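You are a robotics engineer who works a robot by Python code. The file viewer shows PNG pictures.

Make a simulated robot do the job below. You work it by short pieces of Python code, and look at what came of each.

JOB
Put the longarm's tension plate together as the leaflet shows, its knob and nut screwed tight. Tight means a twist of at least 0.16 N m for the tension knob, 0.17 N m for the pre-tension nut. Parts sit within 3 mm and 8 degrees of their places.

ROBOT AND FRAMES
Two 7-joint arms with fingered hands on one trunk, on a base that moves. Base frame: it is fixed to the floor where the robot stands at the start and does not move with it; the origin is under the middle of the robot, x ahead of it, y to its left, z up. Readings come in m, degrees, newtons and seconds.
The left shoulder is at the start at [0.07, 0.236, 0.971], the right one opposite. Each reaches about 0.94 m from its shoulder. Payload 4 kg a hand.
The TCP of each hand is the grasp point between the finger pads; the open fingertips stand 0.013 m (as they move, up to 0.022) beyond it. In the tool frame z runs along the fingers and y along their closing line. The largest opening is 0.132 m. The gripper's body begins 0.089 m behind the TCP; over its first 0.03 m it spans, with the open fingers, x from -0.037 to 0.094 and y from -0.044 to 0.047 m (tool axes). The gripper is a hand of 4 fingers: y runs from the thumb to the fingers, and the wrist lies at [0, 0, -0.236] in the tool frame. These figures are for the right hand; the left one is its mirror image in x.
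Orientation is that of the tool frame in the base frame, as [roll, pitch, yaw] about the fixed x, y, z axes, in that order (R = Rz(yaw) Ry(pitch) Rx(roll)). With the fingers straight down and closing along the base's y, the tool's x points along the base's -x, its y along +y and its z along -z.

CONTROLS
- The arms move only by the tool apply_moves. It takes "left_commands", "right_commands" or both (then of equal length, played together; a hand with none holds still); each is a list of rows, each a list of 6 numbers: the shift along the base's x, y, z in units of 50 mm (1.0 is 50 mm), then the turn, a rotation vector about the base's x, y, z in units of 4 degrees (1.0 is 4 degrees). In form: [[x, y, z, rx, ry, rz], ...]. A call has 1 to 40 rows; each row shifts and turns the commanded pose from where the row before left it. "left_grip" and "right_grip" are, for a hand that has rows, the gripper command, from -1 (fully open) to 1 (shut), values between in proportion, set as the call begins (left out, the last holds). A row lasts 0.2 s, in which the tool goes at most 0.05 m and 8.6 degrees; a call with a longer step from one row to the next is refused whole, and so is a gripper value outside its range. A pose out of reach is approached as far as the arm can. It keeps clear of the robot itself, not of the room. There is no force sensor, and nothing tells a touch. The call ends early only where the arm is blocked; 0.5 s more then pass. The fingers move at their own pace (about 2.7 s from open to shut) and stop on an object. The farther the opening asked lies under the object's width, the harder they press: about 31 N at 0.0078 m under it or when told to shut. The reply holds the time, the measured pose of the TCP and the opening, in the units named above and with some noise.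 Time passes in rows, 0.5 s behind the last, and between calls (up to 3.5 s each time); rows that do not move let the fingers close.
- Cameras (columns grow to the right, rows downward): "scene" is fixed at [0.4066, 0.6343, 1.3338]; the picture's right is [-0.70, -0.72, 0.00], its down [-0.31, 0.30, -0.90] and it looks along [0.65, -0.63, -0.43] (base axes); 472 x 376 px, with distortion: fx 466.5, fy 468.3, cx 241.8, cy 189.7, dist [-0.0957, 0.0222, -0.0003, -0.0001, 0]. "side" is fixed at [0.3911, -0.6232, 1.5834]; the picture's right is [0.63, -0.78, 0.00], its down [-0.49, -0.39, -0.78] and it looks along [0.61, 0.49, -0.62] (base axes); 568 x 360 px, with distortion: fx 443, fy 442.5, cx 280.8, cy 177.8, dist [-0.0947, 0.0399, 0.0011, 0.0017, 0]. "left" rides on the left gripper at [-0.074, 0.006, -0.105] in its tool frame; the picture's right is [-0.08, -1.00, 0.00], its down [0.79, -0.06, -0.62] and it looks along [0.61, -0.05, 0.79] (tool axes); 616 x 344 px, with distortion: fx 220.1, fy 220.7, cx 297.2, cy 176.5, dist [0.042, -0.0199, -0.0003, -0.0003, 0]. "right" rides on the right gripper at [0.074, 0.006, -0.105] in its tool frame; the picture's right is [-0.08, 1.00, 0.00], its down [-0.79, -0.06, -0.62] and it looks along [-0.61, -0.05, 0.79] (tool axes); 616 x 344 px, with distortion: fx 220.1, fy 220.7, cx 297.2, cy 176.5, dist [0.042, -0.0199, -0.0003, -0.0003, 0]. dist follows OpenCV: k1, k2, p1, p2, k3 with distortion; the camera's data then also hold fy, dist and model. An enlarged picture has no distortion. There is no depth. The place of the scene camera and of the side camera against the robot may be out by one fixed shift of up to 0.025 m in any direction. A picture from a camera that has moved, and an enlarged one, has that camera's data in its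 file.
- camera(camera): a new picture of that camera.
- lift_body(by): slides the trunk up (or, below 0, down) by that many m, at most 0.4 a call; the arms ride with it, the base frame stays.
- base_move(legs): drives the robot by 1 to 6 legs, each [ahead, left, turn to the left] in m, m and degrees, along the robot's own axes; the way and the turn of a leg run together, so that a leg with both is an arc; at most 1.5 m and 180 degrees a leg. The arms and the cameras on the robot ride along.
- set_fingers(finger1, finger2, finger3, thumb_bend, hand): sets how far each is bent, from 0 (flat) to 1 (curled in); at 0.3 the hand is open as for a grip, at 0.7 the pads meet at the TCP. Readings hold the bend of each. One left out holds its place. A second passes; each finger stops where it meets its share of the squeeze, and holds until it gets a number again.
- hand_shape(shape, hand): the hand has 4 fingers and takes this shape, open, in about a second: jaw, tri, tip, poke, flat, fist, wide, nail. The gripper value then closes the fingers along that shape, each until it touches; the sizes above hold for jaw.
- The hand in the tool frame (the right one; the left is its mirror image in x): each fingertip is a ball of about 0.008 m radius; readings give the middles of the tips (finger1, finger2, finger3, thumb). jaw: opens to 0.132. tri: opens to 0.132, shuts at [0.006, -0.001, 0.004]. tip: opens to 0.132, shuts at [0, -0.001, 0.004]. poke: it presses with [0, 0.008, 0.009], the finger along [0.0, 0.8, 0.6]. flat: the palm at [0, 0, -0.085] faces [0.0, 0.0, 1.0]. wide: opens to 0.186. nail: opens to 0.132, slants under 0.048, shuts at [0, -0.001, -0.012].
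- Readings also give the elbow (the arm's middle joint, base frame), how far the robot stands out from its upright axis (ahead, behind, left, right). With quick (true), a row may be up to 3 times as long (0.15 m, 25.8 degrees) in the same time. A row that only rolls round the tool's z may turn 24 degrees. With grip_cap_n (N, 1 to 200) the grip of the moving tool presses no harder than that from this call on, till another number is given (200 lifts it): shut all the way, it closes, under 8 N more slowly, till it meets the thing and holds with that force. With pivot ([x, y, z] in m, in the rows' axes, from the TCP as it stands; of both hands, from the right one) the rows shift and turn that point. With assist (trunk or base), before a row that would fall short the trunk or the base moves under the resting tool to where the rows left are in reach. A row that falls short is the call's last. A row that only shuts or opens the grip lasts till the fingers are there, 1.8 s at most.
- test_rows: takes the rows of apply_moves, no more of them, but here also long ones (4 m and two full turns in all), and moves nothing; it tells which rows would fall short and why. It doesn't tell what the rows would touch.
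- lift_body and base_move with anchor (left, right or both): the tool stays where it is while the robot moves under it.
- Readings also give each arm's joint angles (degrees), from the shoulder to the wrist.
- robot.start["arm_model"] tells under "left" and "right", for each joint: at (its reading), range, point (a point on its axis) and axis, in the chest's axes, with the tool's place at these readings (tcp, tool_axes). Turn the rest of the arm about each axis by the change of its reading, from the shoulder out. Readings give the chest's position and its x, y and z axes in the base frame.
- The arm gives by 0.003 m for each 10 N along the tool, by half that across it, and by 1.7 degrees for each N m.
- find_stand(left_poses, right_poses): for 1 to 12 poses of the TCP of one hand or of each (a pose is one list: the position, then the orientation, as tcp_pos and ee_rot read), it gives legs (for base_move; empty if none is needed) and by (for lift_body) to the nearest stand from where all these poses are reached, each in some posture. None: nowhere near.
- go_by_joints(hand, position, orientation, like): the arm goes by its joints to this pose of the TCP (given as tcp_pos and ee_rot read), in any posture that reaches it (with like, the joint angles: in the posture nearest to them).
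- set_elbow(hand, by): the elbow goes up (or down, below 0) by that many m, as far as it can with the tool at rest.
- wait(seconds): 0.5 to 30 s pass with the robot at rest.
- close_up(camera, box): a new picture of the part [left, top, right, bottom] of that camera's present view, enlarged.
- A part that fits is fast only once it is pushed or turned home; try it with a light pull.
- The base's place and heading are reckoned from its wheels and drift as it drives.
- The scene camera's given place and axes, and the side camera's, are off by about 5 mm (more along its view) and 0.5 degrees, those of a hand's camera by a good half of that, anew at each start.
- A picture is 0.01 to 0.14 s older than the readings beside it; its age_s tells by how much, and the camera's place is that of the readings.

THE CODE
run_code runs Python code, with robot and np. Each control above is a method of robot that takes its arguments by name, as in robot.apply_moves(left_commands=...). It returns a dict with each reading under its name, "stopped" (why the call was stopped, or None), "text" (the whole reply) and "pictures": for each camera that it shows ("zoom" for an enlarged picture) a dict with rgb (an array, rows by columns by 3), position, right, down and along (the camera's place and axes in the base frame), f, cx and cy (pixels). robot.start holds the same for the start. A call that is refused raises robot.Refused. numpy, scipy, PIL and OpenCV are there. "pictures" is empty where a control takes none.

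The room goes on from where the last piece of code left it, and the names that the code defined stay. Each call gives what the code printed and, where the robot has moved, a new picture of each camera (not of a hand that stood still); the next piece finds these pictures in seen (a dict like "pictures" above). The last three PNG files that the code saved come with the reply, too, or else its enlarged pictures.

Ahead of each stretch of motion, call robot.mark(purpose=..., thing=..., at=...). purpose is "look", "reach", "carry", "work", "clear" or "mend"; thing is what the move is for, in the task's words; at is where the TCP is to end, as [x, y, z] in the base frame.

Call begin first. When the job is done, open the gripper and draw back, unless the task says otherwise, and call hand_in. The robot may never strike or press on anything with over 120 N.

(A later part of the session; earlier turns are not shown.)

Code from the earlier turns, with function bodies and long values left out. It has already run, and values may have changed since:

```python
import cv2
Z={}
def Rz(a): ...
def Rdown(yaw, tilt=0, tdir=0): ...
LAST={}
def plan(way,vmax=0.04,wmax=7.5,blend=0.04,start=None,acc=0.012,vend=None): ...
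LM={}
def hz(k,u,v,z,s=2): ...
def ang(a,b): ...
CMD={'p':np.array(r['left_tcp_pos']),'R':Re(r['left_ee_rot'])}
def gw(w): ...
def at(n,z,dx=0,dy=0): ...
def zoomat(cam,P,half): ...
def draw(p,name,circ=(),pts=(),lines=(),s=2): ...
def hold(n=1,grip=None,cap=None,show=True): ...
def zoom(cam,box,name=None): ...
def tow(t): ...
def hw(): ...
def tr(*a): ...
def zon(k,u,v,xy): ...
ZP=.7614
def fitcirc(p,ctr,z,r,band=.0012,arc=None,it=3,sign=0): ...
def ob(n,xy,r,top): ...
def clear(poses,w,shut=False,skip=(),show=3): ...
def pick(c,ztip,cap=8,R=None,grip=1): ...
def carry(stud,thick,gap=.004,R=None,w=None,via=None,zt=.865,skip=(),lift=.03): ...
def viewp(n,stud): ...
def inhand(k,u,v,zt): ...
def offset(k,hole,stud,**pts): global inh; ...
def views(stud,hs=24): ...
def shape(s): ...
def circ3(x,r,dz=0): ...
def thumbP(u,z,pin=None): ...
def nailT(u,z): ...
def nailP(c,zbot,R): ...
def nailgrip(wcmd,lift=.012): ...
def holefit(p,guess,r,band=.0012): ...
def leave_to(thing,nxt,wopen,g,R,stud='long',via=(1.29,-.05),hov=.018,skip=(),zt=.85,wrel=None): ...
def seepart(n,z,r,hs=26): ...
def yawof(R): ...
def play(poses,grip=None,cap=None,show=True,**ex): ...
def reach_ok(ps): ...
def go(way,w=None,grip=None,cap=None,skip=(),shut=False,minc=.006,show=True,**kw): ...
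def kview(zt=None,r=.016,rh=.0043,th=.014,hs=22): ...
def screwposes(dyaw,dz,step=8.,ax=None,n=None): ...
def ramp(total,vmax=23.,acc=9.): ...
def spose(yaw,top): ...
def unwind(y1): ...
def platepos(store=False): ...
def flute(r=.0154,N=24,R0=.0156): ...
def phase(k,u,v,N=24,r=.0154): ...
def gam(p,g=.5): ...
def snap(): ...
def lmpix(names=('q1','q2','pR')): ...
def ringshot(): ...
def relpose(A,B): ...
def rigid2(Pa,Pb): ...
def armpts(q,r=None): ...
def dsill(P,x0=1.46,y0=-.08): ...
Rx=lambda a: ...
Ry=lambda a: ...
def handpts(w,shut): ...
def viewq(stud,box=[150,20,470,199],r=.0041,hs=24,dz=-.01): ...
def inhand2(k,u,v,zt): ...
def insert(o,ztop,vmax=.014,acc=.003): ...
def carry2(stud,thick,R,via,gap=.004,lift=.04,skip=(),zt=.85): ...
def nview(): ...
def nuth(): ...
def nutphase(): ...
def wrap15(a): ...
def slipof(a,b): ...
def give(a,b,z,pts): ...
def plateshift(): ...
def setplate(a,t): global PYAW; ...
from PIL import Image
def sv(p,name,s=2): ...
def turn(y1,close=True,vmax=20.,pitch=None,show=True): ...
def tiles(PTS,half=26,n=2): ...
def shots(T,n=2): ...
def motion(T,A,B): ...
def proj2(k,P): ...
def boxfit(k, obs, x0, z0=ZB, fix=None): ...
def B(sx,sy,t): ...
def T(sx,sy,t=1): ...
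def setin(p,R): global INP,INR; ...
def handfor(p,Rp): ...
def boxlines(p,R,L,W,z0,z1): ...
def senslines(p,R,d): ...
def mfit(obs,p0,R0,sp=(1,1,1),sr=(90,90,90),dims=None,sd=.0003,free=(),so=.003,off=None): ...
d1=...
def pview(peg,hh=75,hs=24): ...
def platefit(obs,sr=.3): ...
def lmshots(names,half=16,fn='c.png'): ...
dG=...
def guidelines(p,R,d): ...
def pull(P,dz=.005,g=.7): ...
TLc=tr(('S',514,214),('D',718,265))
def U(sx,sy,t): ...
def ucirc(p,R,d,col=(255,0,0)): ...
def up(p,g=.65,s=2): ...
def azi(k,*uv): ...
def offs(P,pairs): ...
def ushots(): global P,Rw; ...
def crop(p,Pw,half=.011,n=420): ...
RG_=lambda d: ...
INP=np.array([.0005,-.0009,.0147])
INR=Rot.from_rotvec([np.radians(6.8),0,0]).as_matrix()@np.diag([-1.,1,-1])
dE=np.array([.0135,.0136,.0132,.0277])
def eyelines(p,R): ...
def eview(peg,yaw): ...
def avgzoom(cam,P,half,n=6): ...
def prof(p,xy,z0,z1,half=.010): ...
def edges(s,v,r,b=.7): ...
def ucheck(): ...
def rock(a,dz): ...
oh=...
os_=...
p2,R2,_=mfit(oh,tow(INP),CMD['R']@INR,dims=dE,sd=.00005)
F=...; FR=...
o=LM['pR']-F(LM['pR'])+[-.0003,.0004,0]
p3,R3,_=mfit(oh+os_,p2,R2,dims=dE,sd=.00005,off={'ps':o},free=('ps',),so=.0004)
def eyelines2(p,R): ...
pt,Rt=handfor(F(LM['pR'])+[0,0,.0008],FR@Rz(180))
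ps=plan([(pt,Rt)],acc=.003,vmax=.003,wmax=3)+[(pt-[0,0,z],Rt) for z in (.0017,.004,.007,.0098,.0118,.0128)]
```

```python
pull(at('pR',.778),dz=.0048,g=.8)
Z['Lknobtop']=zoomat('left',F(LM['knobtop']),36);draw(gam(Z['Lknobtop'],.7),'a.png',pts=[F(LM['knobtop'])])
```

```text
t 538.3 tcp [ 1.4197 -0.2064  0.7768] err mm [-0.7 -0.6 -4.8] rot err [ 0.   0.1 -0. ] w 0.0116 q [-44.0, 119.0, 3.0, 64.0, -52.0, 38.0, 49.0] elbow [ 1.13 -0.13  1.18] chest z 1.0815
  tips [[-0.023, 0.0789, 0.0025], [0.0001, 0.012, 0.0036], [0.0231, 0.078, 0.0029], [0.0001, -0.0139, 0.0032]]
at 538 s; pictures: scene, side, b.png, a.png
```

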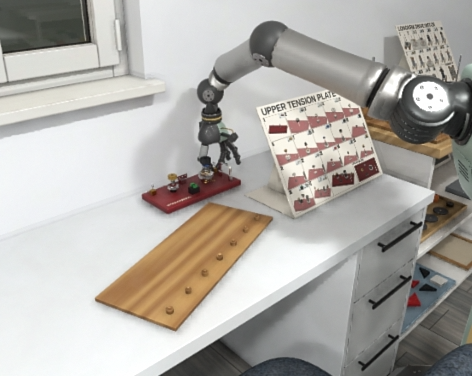

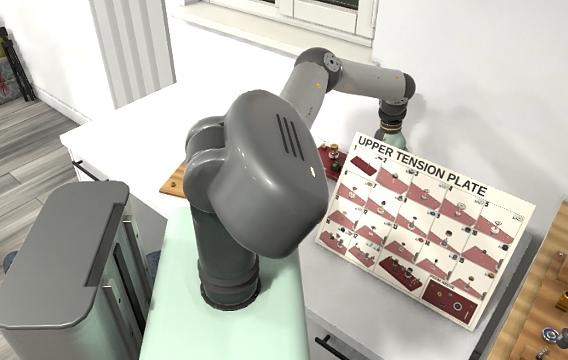

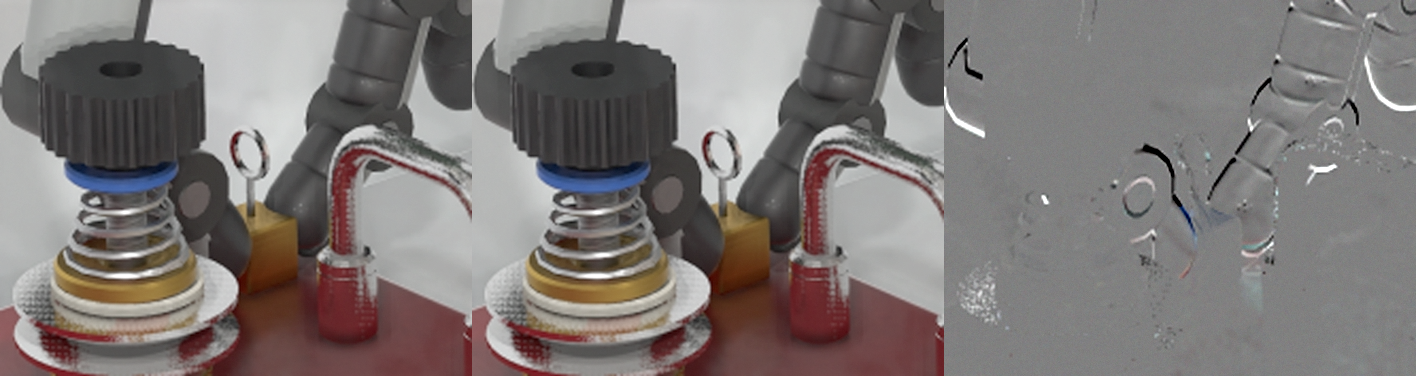

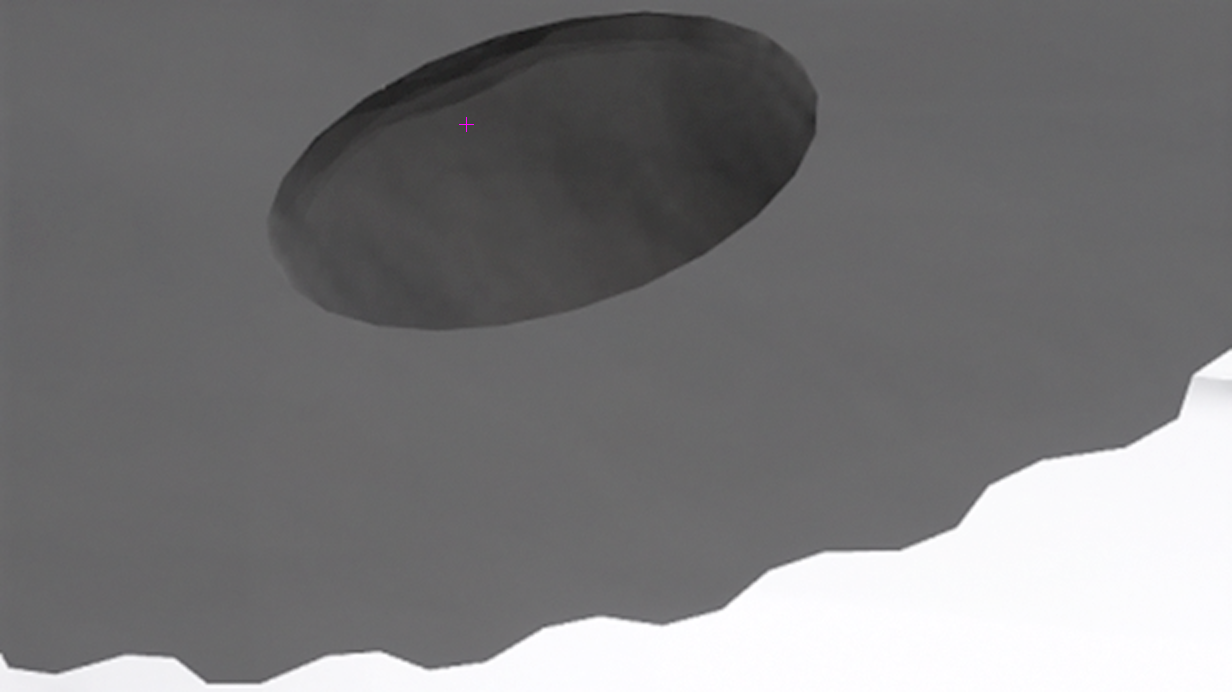

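```python
end=np.array([1.29,.0,.92]);R=Rdown(180)
robot.mark(purpose='clear',thing='eyelet',at=end.tolist())
hold(1,grip=gw(.028),show=False)
ob('eyeR',LM['pR'],.009,.7955)
p0=CMD['p'].copy();R0=CMD['R'].copy()
ps=plan([(p0+[0,0,.12],R0),(np.array([1.385,-.08,.92]),R),(end,R)],blend=.03)
print(len(ps),clear(ps[:4],.028,False,('eyeR','pR')),clear(ps[4:],.132,False,()),[round(p[0][2],3) for p in ps]);assert reach_ok(ps)
assert clear(ps[:4],.028,False,('eyeR','pR'))[0][1]>4 and clear(ps[4:],.132,False,())[0][1]>10
play(ps[:4],show=False);play(ps[4:],grip=-1)
Z['fin']=zoomat('scene',np.array([1.385,-.093,.785]),58);sv(Z['fin'],'a.png',3)
Z['finh']=zoomat('left',np.array([1.385,-.093,.785]),150);sv(Z['finh'],'b.png')
```

```text
13 [('Lstack2', 7.4, 'th'), ('Lstack', 16.0, 'th'), ('long', 19.4, 'th')] [('sill', 35.6, 'body'), ('Lstack2', 53.9, 'th'), ('long', 63.4, 'th')] [np.float64(0.789), np.float64(0.809), np.float64(0.839), np.float64(0.876), np.float64(0.901), np.float64(0.908), np.float64(0.914), np.float64(0.918), np.float64(0.92), np.float64(0.92), np.float64(0.92), np.float64(0.92), np.float64(0.92)]
t 543.5 tcp [ 1.289  -0.0012  0.9183] err mm [-1.  -1.2 -1.7] rot err [-0.3 -0.   0.1] w 0.1321 q [19.0, 129.0, -49.0, 83.0, -69.0, 39.0, 26.0] elbow [ 0.99 -0.    1.27] chest z 1.0787
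  tips [[-0.0222, 0.1006, -0.0109], [0.0002, 0.0742, 0.0049], [0.0226, 0.1019, -0.0127], [0.0003, -0.0745, 0.0042]]
at 544 s; pictures: scene, left, side, a.png, b.png
```

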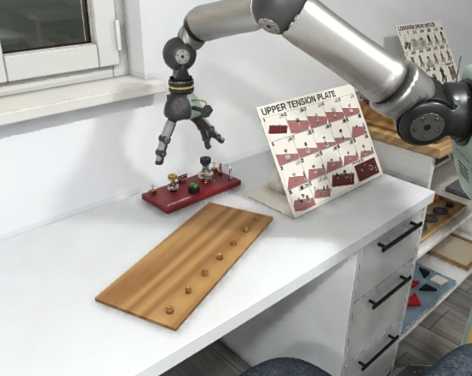

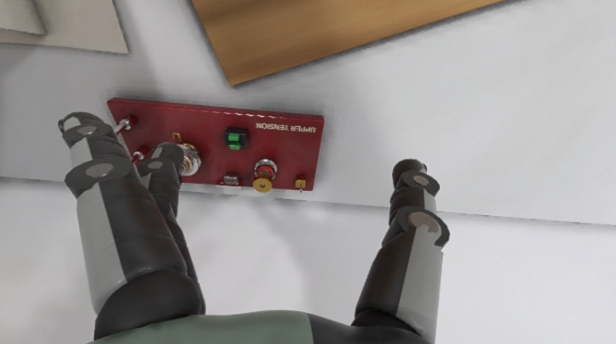

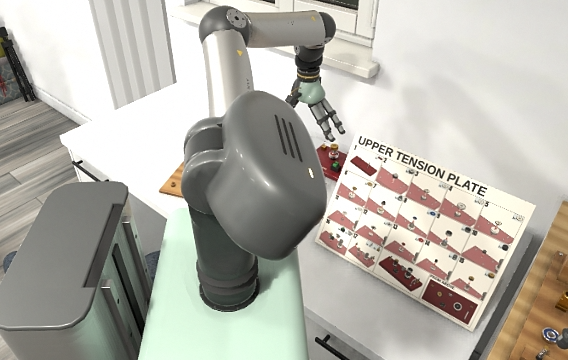

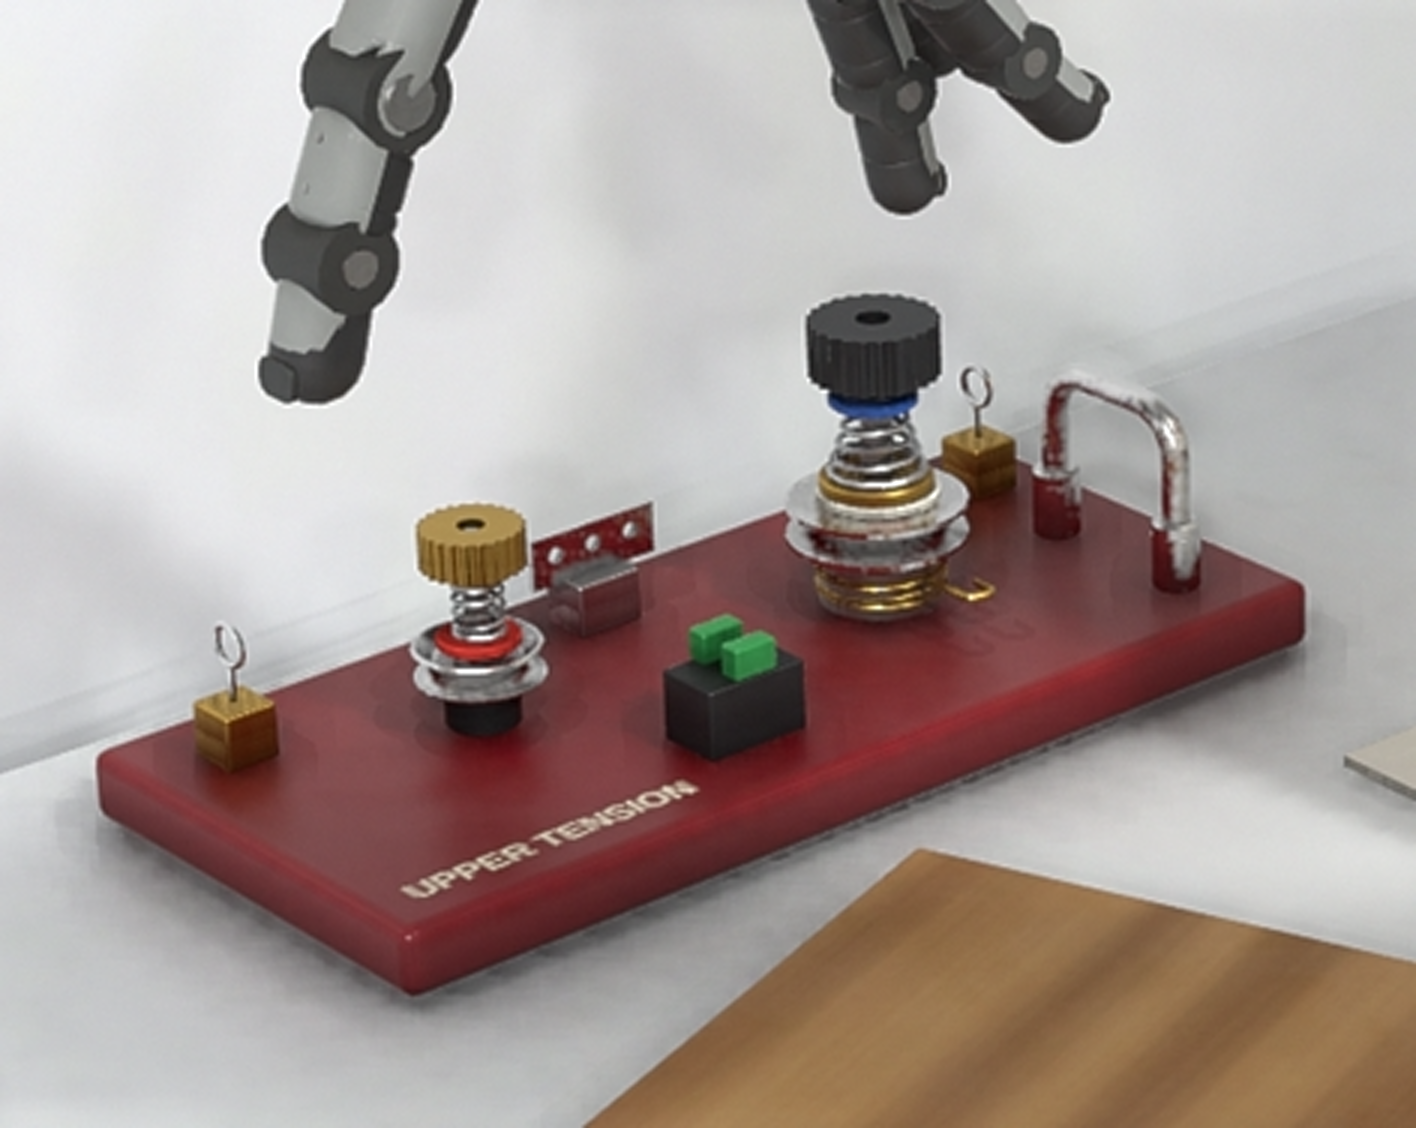

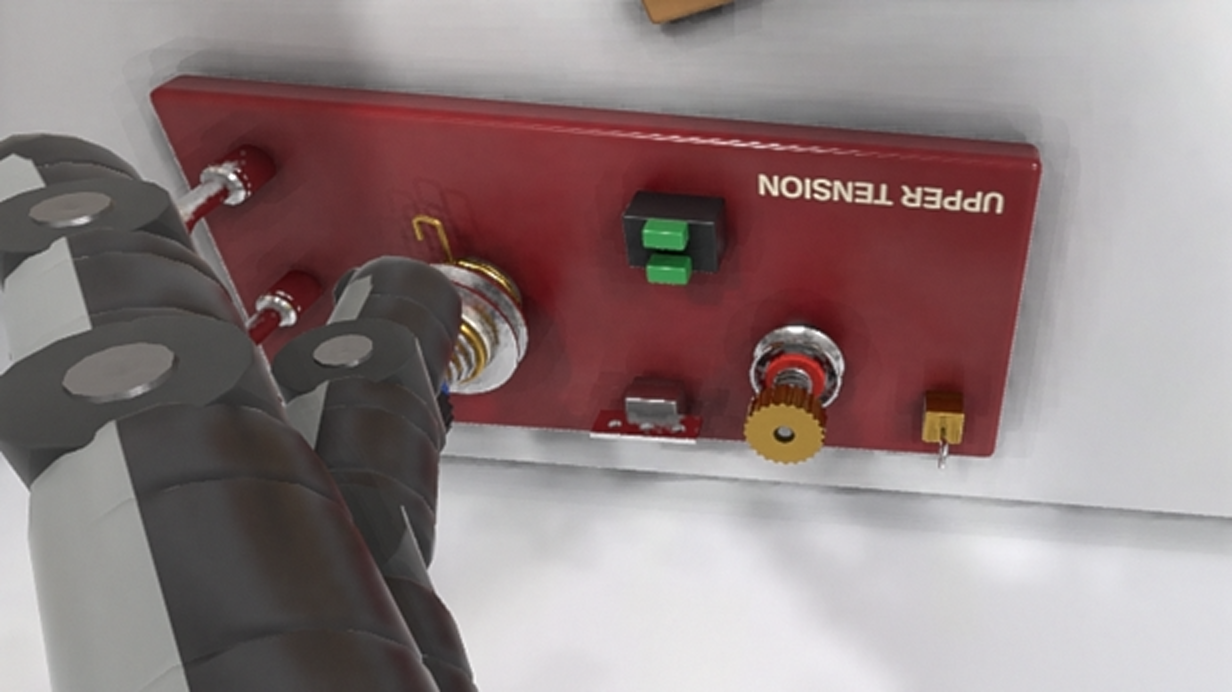

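```python
Z['top']=avgzoom('side',TLc,10,1) if False else zoom('side',[408,270,488,336]);sv(gam(Z['top'],.75),'a.png')
Z['hk']=zoomat('left',np.array([1.352,-.146,.772]),26);sv(Z['hk'],'b.png')
Z['hks']=zoomat('scene',np.array([1.37,-.145,.785]),22);sv(Z['hks'],'c.png')
```

```text
at 544 s; pictures: a.png, b.png, c.png
```

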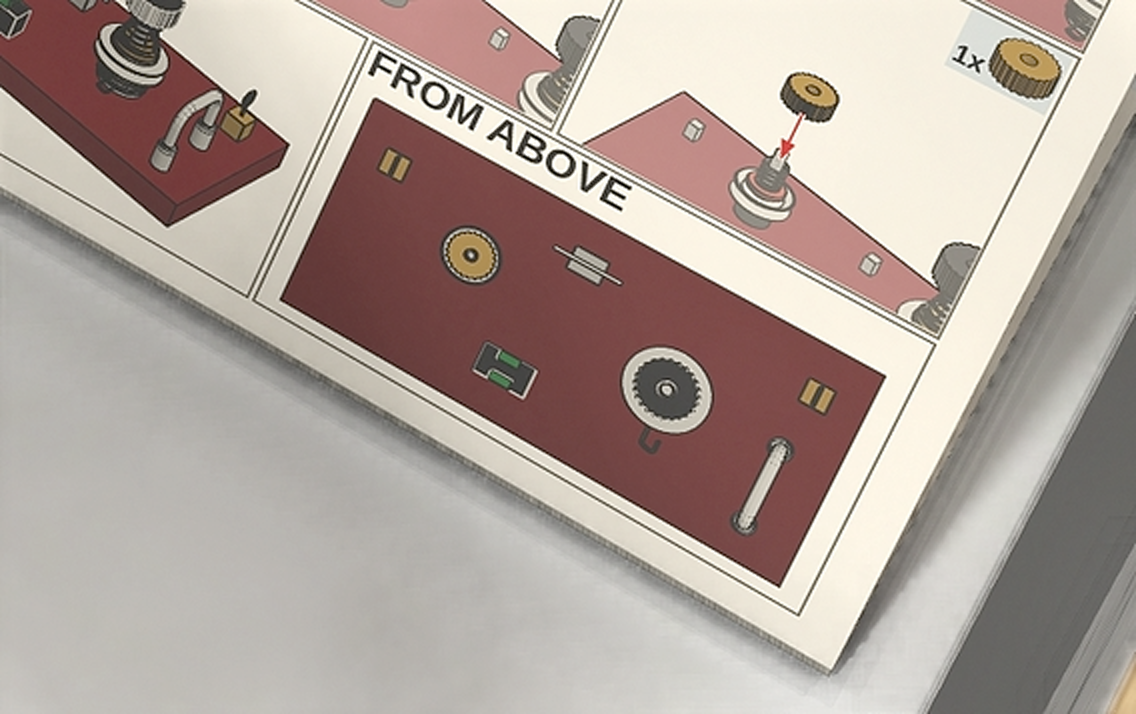

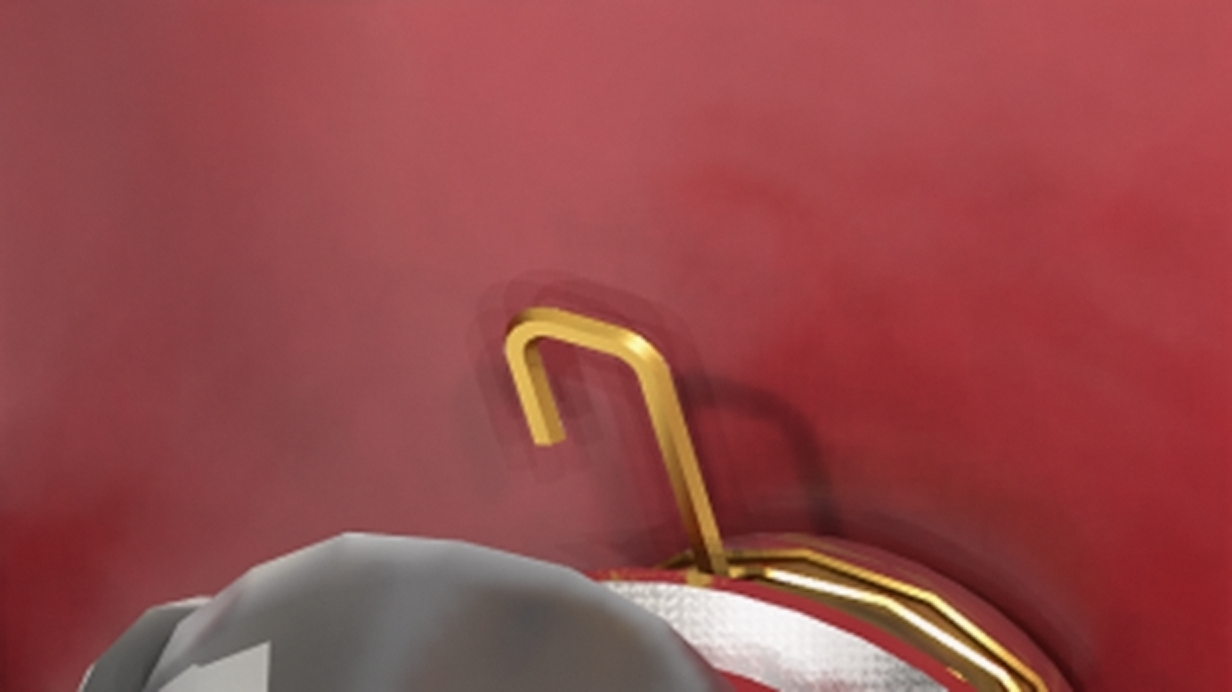

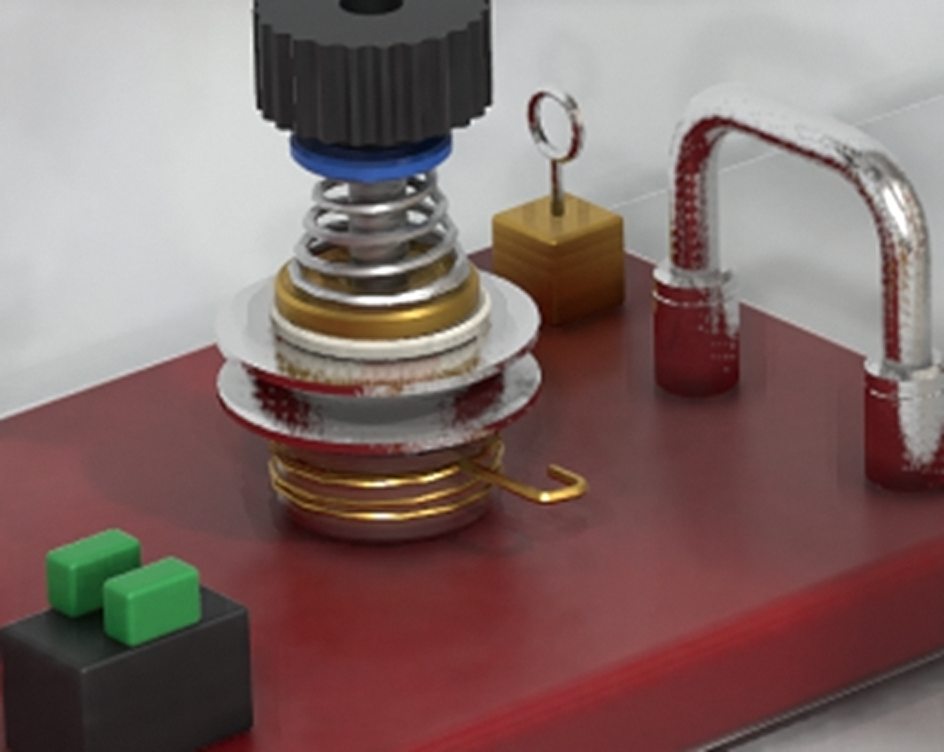

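```python
src=np.float32([(394,165),(471,255),(588,265),(505,370),(667,390),(816,396),(780,450),(744,521)]);names=['pL','short','pM','pF','long','pR','q1','q2']
dst=np.float32([(LM[n][:2]-LM['long'][:2])*1e3 for n in names]);H,_=cv2.findHomography(src,dst,0)
print('fit mm',np.linalg.norm(cv2.perspectiveTransform(src[None],H)[0]-dst,axis=1).round(2))
S=np.array([[0,-8,400],[-8,0,300],[0,0,1.]]);im=cv2.warpPerspective(up(Z['top'],.5),S@H,(800,700),flags=cv2.INTER_CUBIC)
o=np.array([-.0003,.0004,0])
b1=tr(('hk',650,354),('hks',541,497));b2=tr(('hk',519,320),('hks',585,488))
zh=.7722
for nm,uv in (('b1',(541,497)),('b2',(585,488)),('tip',(551,468)),('root',(470,466))):
    P=hz('hks',*uv,(b1[2]+b2[2])/2-.001)-o;d=(P[:2]-LM['long'][:2])*1e3;print(nm,d.round(1),round(np.degrees(np.arctan2(d[1],d[0]))%360,1),round(np.hypot(*d),1))
    cv2.drawMarker(im,(int(400-8*d[1]),int(300-8*d[0])),(0,255,255),cv2.MARKER_CROSS,12,1)
print('hand: stem heading',ang(hz('hk',712,565,.775),hz('hk',655,370,.775))%360)
Image.fromarray(im).save('a.png')
Z['fin2']=zoomat('scene',np.array([1.39,-.09,.80]),34)
draw(Z['fin2'],'b.png',[(LM['knobtop']+o,.016,'h',(255,0,0)),(LM['nuttop']+o,.0125,'h',(255,0,0))],lines=guidelines(at('pM',ZP)+o,Rz(90),dG)+senslines(at('pF',ZP)+o,Rz(90),d1)+eyelines2(at('pR',ZP)+o,Rz(180)),s=3)
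print(plateshift.__name__, {k:v for k,v in LAST.items() if 'right' in k and ('width' in k or 'tcp' in k)})
```

```text
fit mm [0.19 0.05 0.37 0.18 0.14 0.22 0.68 0.38]
Traceback (most recent call last):
  File "code268", line 7, in <module>
    b1=tr(('hk',650,354),('hks',541,497));b2=tr(('hk',519,320),('hks',585,488))
  File "code43", line 3, in tr
    P,e=tri([(cal(h(*x)[0]),)+h(*x)[1:] for x in a]);print(P.round(4),(np.array(e)*1e3).round(2));return P
              ~~~^^^^^^^^^^
  File "code25", line 23, in cal
    k=kind(c);return adjh(c,CAL['hand']) if k=='hand' else adj(c,CAL[k])
  File "code25", line 6, in kind
    if np.linalg.norm(c['position']-S[k]['position'])<0.003: return k
                                    ~^^^
IndexError: only integers, slices (`:`), ellipsis (`...`), numpy.newaxis (`None`) and integer or boolean arrays are valid indices
at 544 s; pictures: none, as the robot has not moved
```

```python
S=robot.start['pictures']
b1=tr(('hk',650,354),('hks',541,497));b2=tr(('hk',519,320),('hks',585,488))
zh=(b1[2]+b2[2])/2-.001
for nm,uv in (('b1',(541,497)),('b2',(585,488)),('tip',(551,468)),('root',(470,466))):
    P=hz('hks',*uv,zh)-o;d=(P[:2]-LM['long'][:2])*1e3;print(nm,d.round(1),round(np.degrees(np.arctan2(d[1],d[0]))%360,1),round(np.hypot(*d),1))
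    cv2.drawMarker(im,(int(400-8*d[1]),int(300-8*d[0])),(0,255,255),cv2.MARKER_CROSS,12,1)
print('hand: stem heading',ang(hz('hk',712,565,.775),hz('hk',655,370,.775))%360)
Image.fromarray(im).save('a.png')
Z['fin2']=zoomat('scene',np.array([1.39,-.09,.80]),34)
draw(Z['fin2'],'b.png',[(LM['knobtop']+o,.016,'h',(255,0,0)),(LM['nuttop']+o,.0125,'h',(255,0,0))],lines=guidelines(at('pM',ZP)+o,Rz(90),dG)+senslines(at('pF',ZP)+o,Rz(90),d1)+eyelines2(at('pR',ZP)+o,Rz(180)),s=3)
print({k:v for k,v in LAST.items() if 'right' in k and ('width' in k or 'tcp' in k)})
```

```text
[ 1.356  -0.1451  0.7704] [0.97 0.97]
[ 1.3548 -0.1521  0.7699] [0.83 0.83]
b1 [-26.5  -5.4] 191.4 27.1
b2 [-28.4 -11.6] 202.2 30.7
tip [-20.2 -12.5] 211.8 23.8
root [-12.1  -5. ] 202.2 13.1
hand: stem heading 181.07206843796178
{'right_tcp_pos': [0.7959, -0.7692, 1.1122], 'right_width': 0.1318}
at 544 s; pictures: a.png, b.png
```

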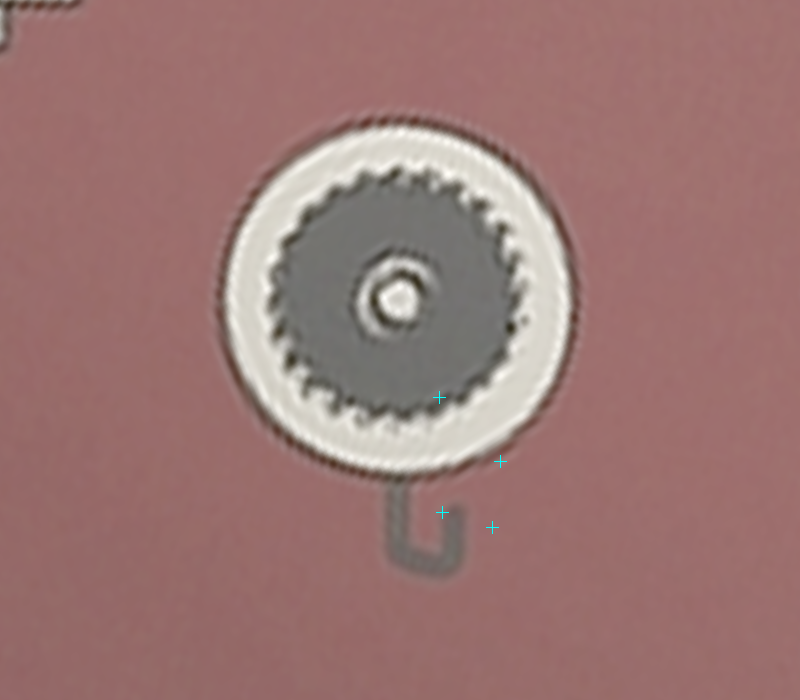

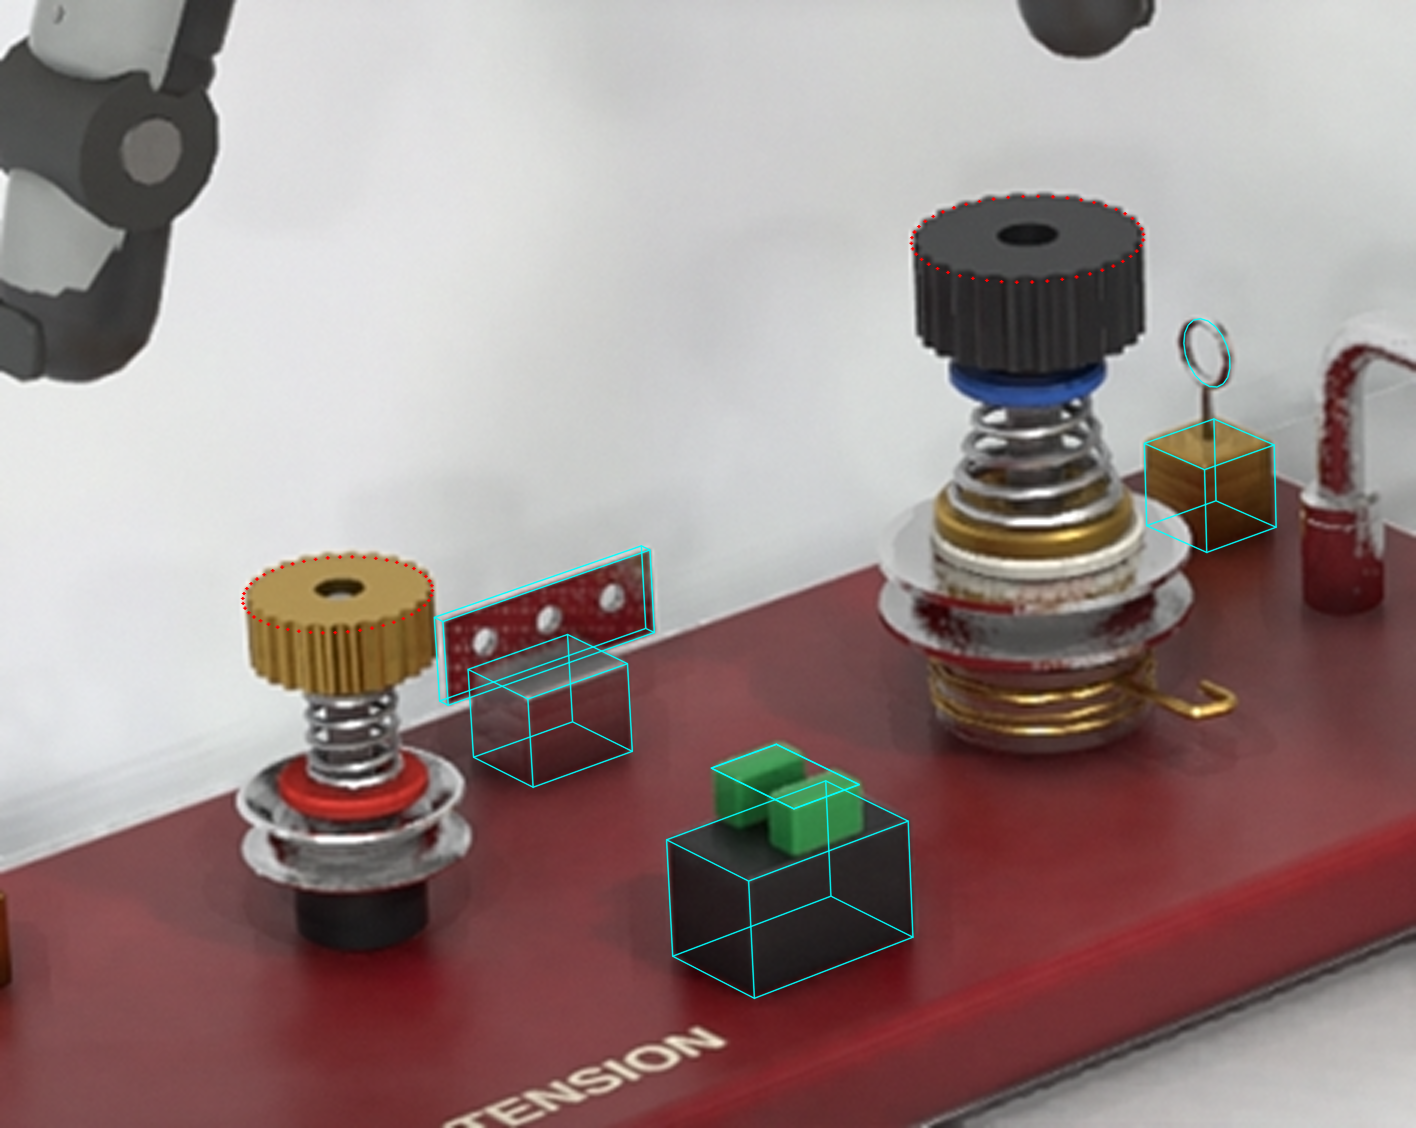

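Request:
hand_in()

```text
Handed in.
```

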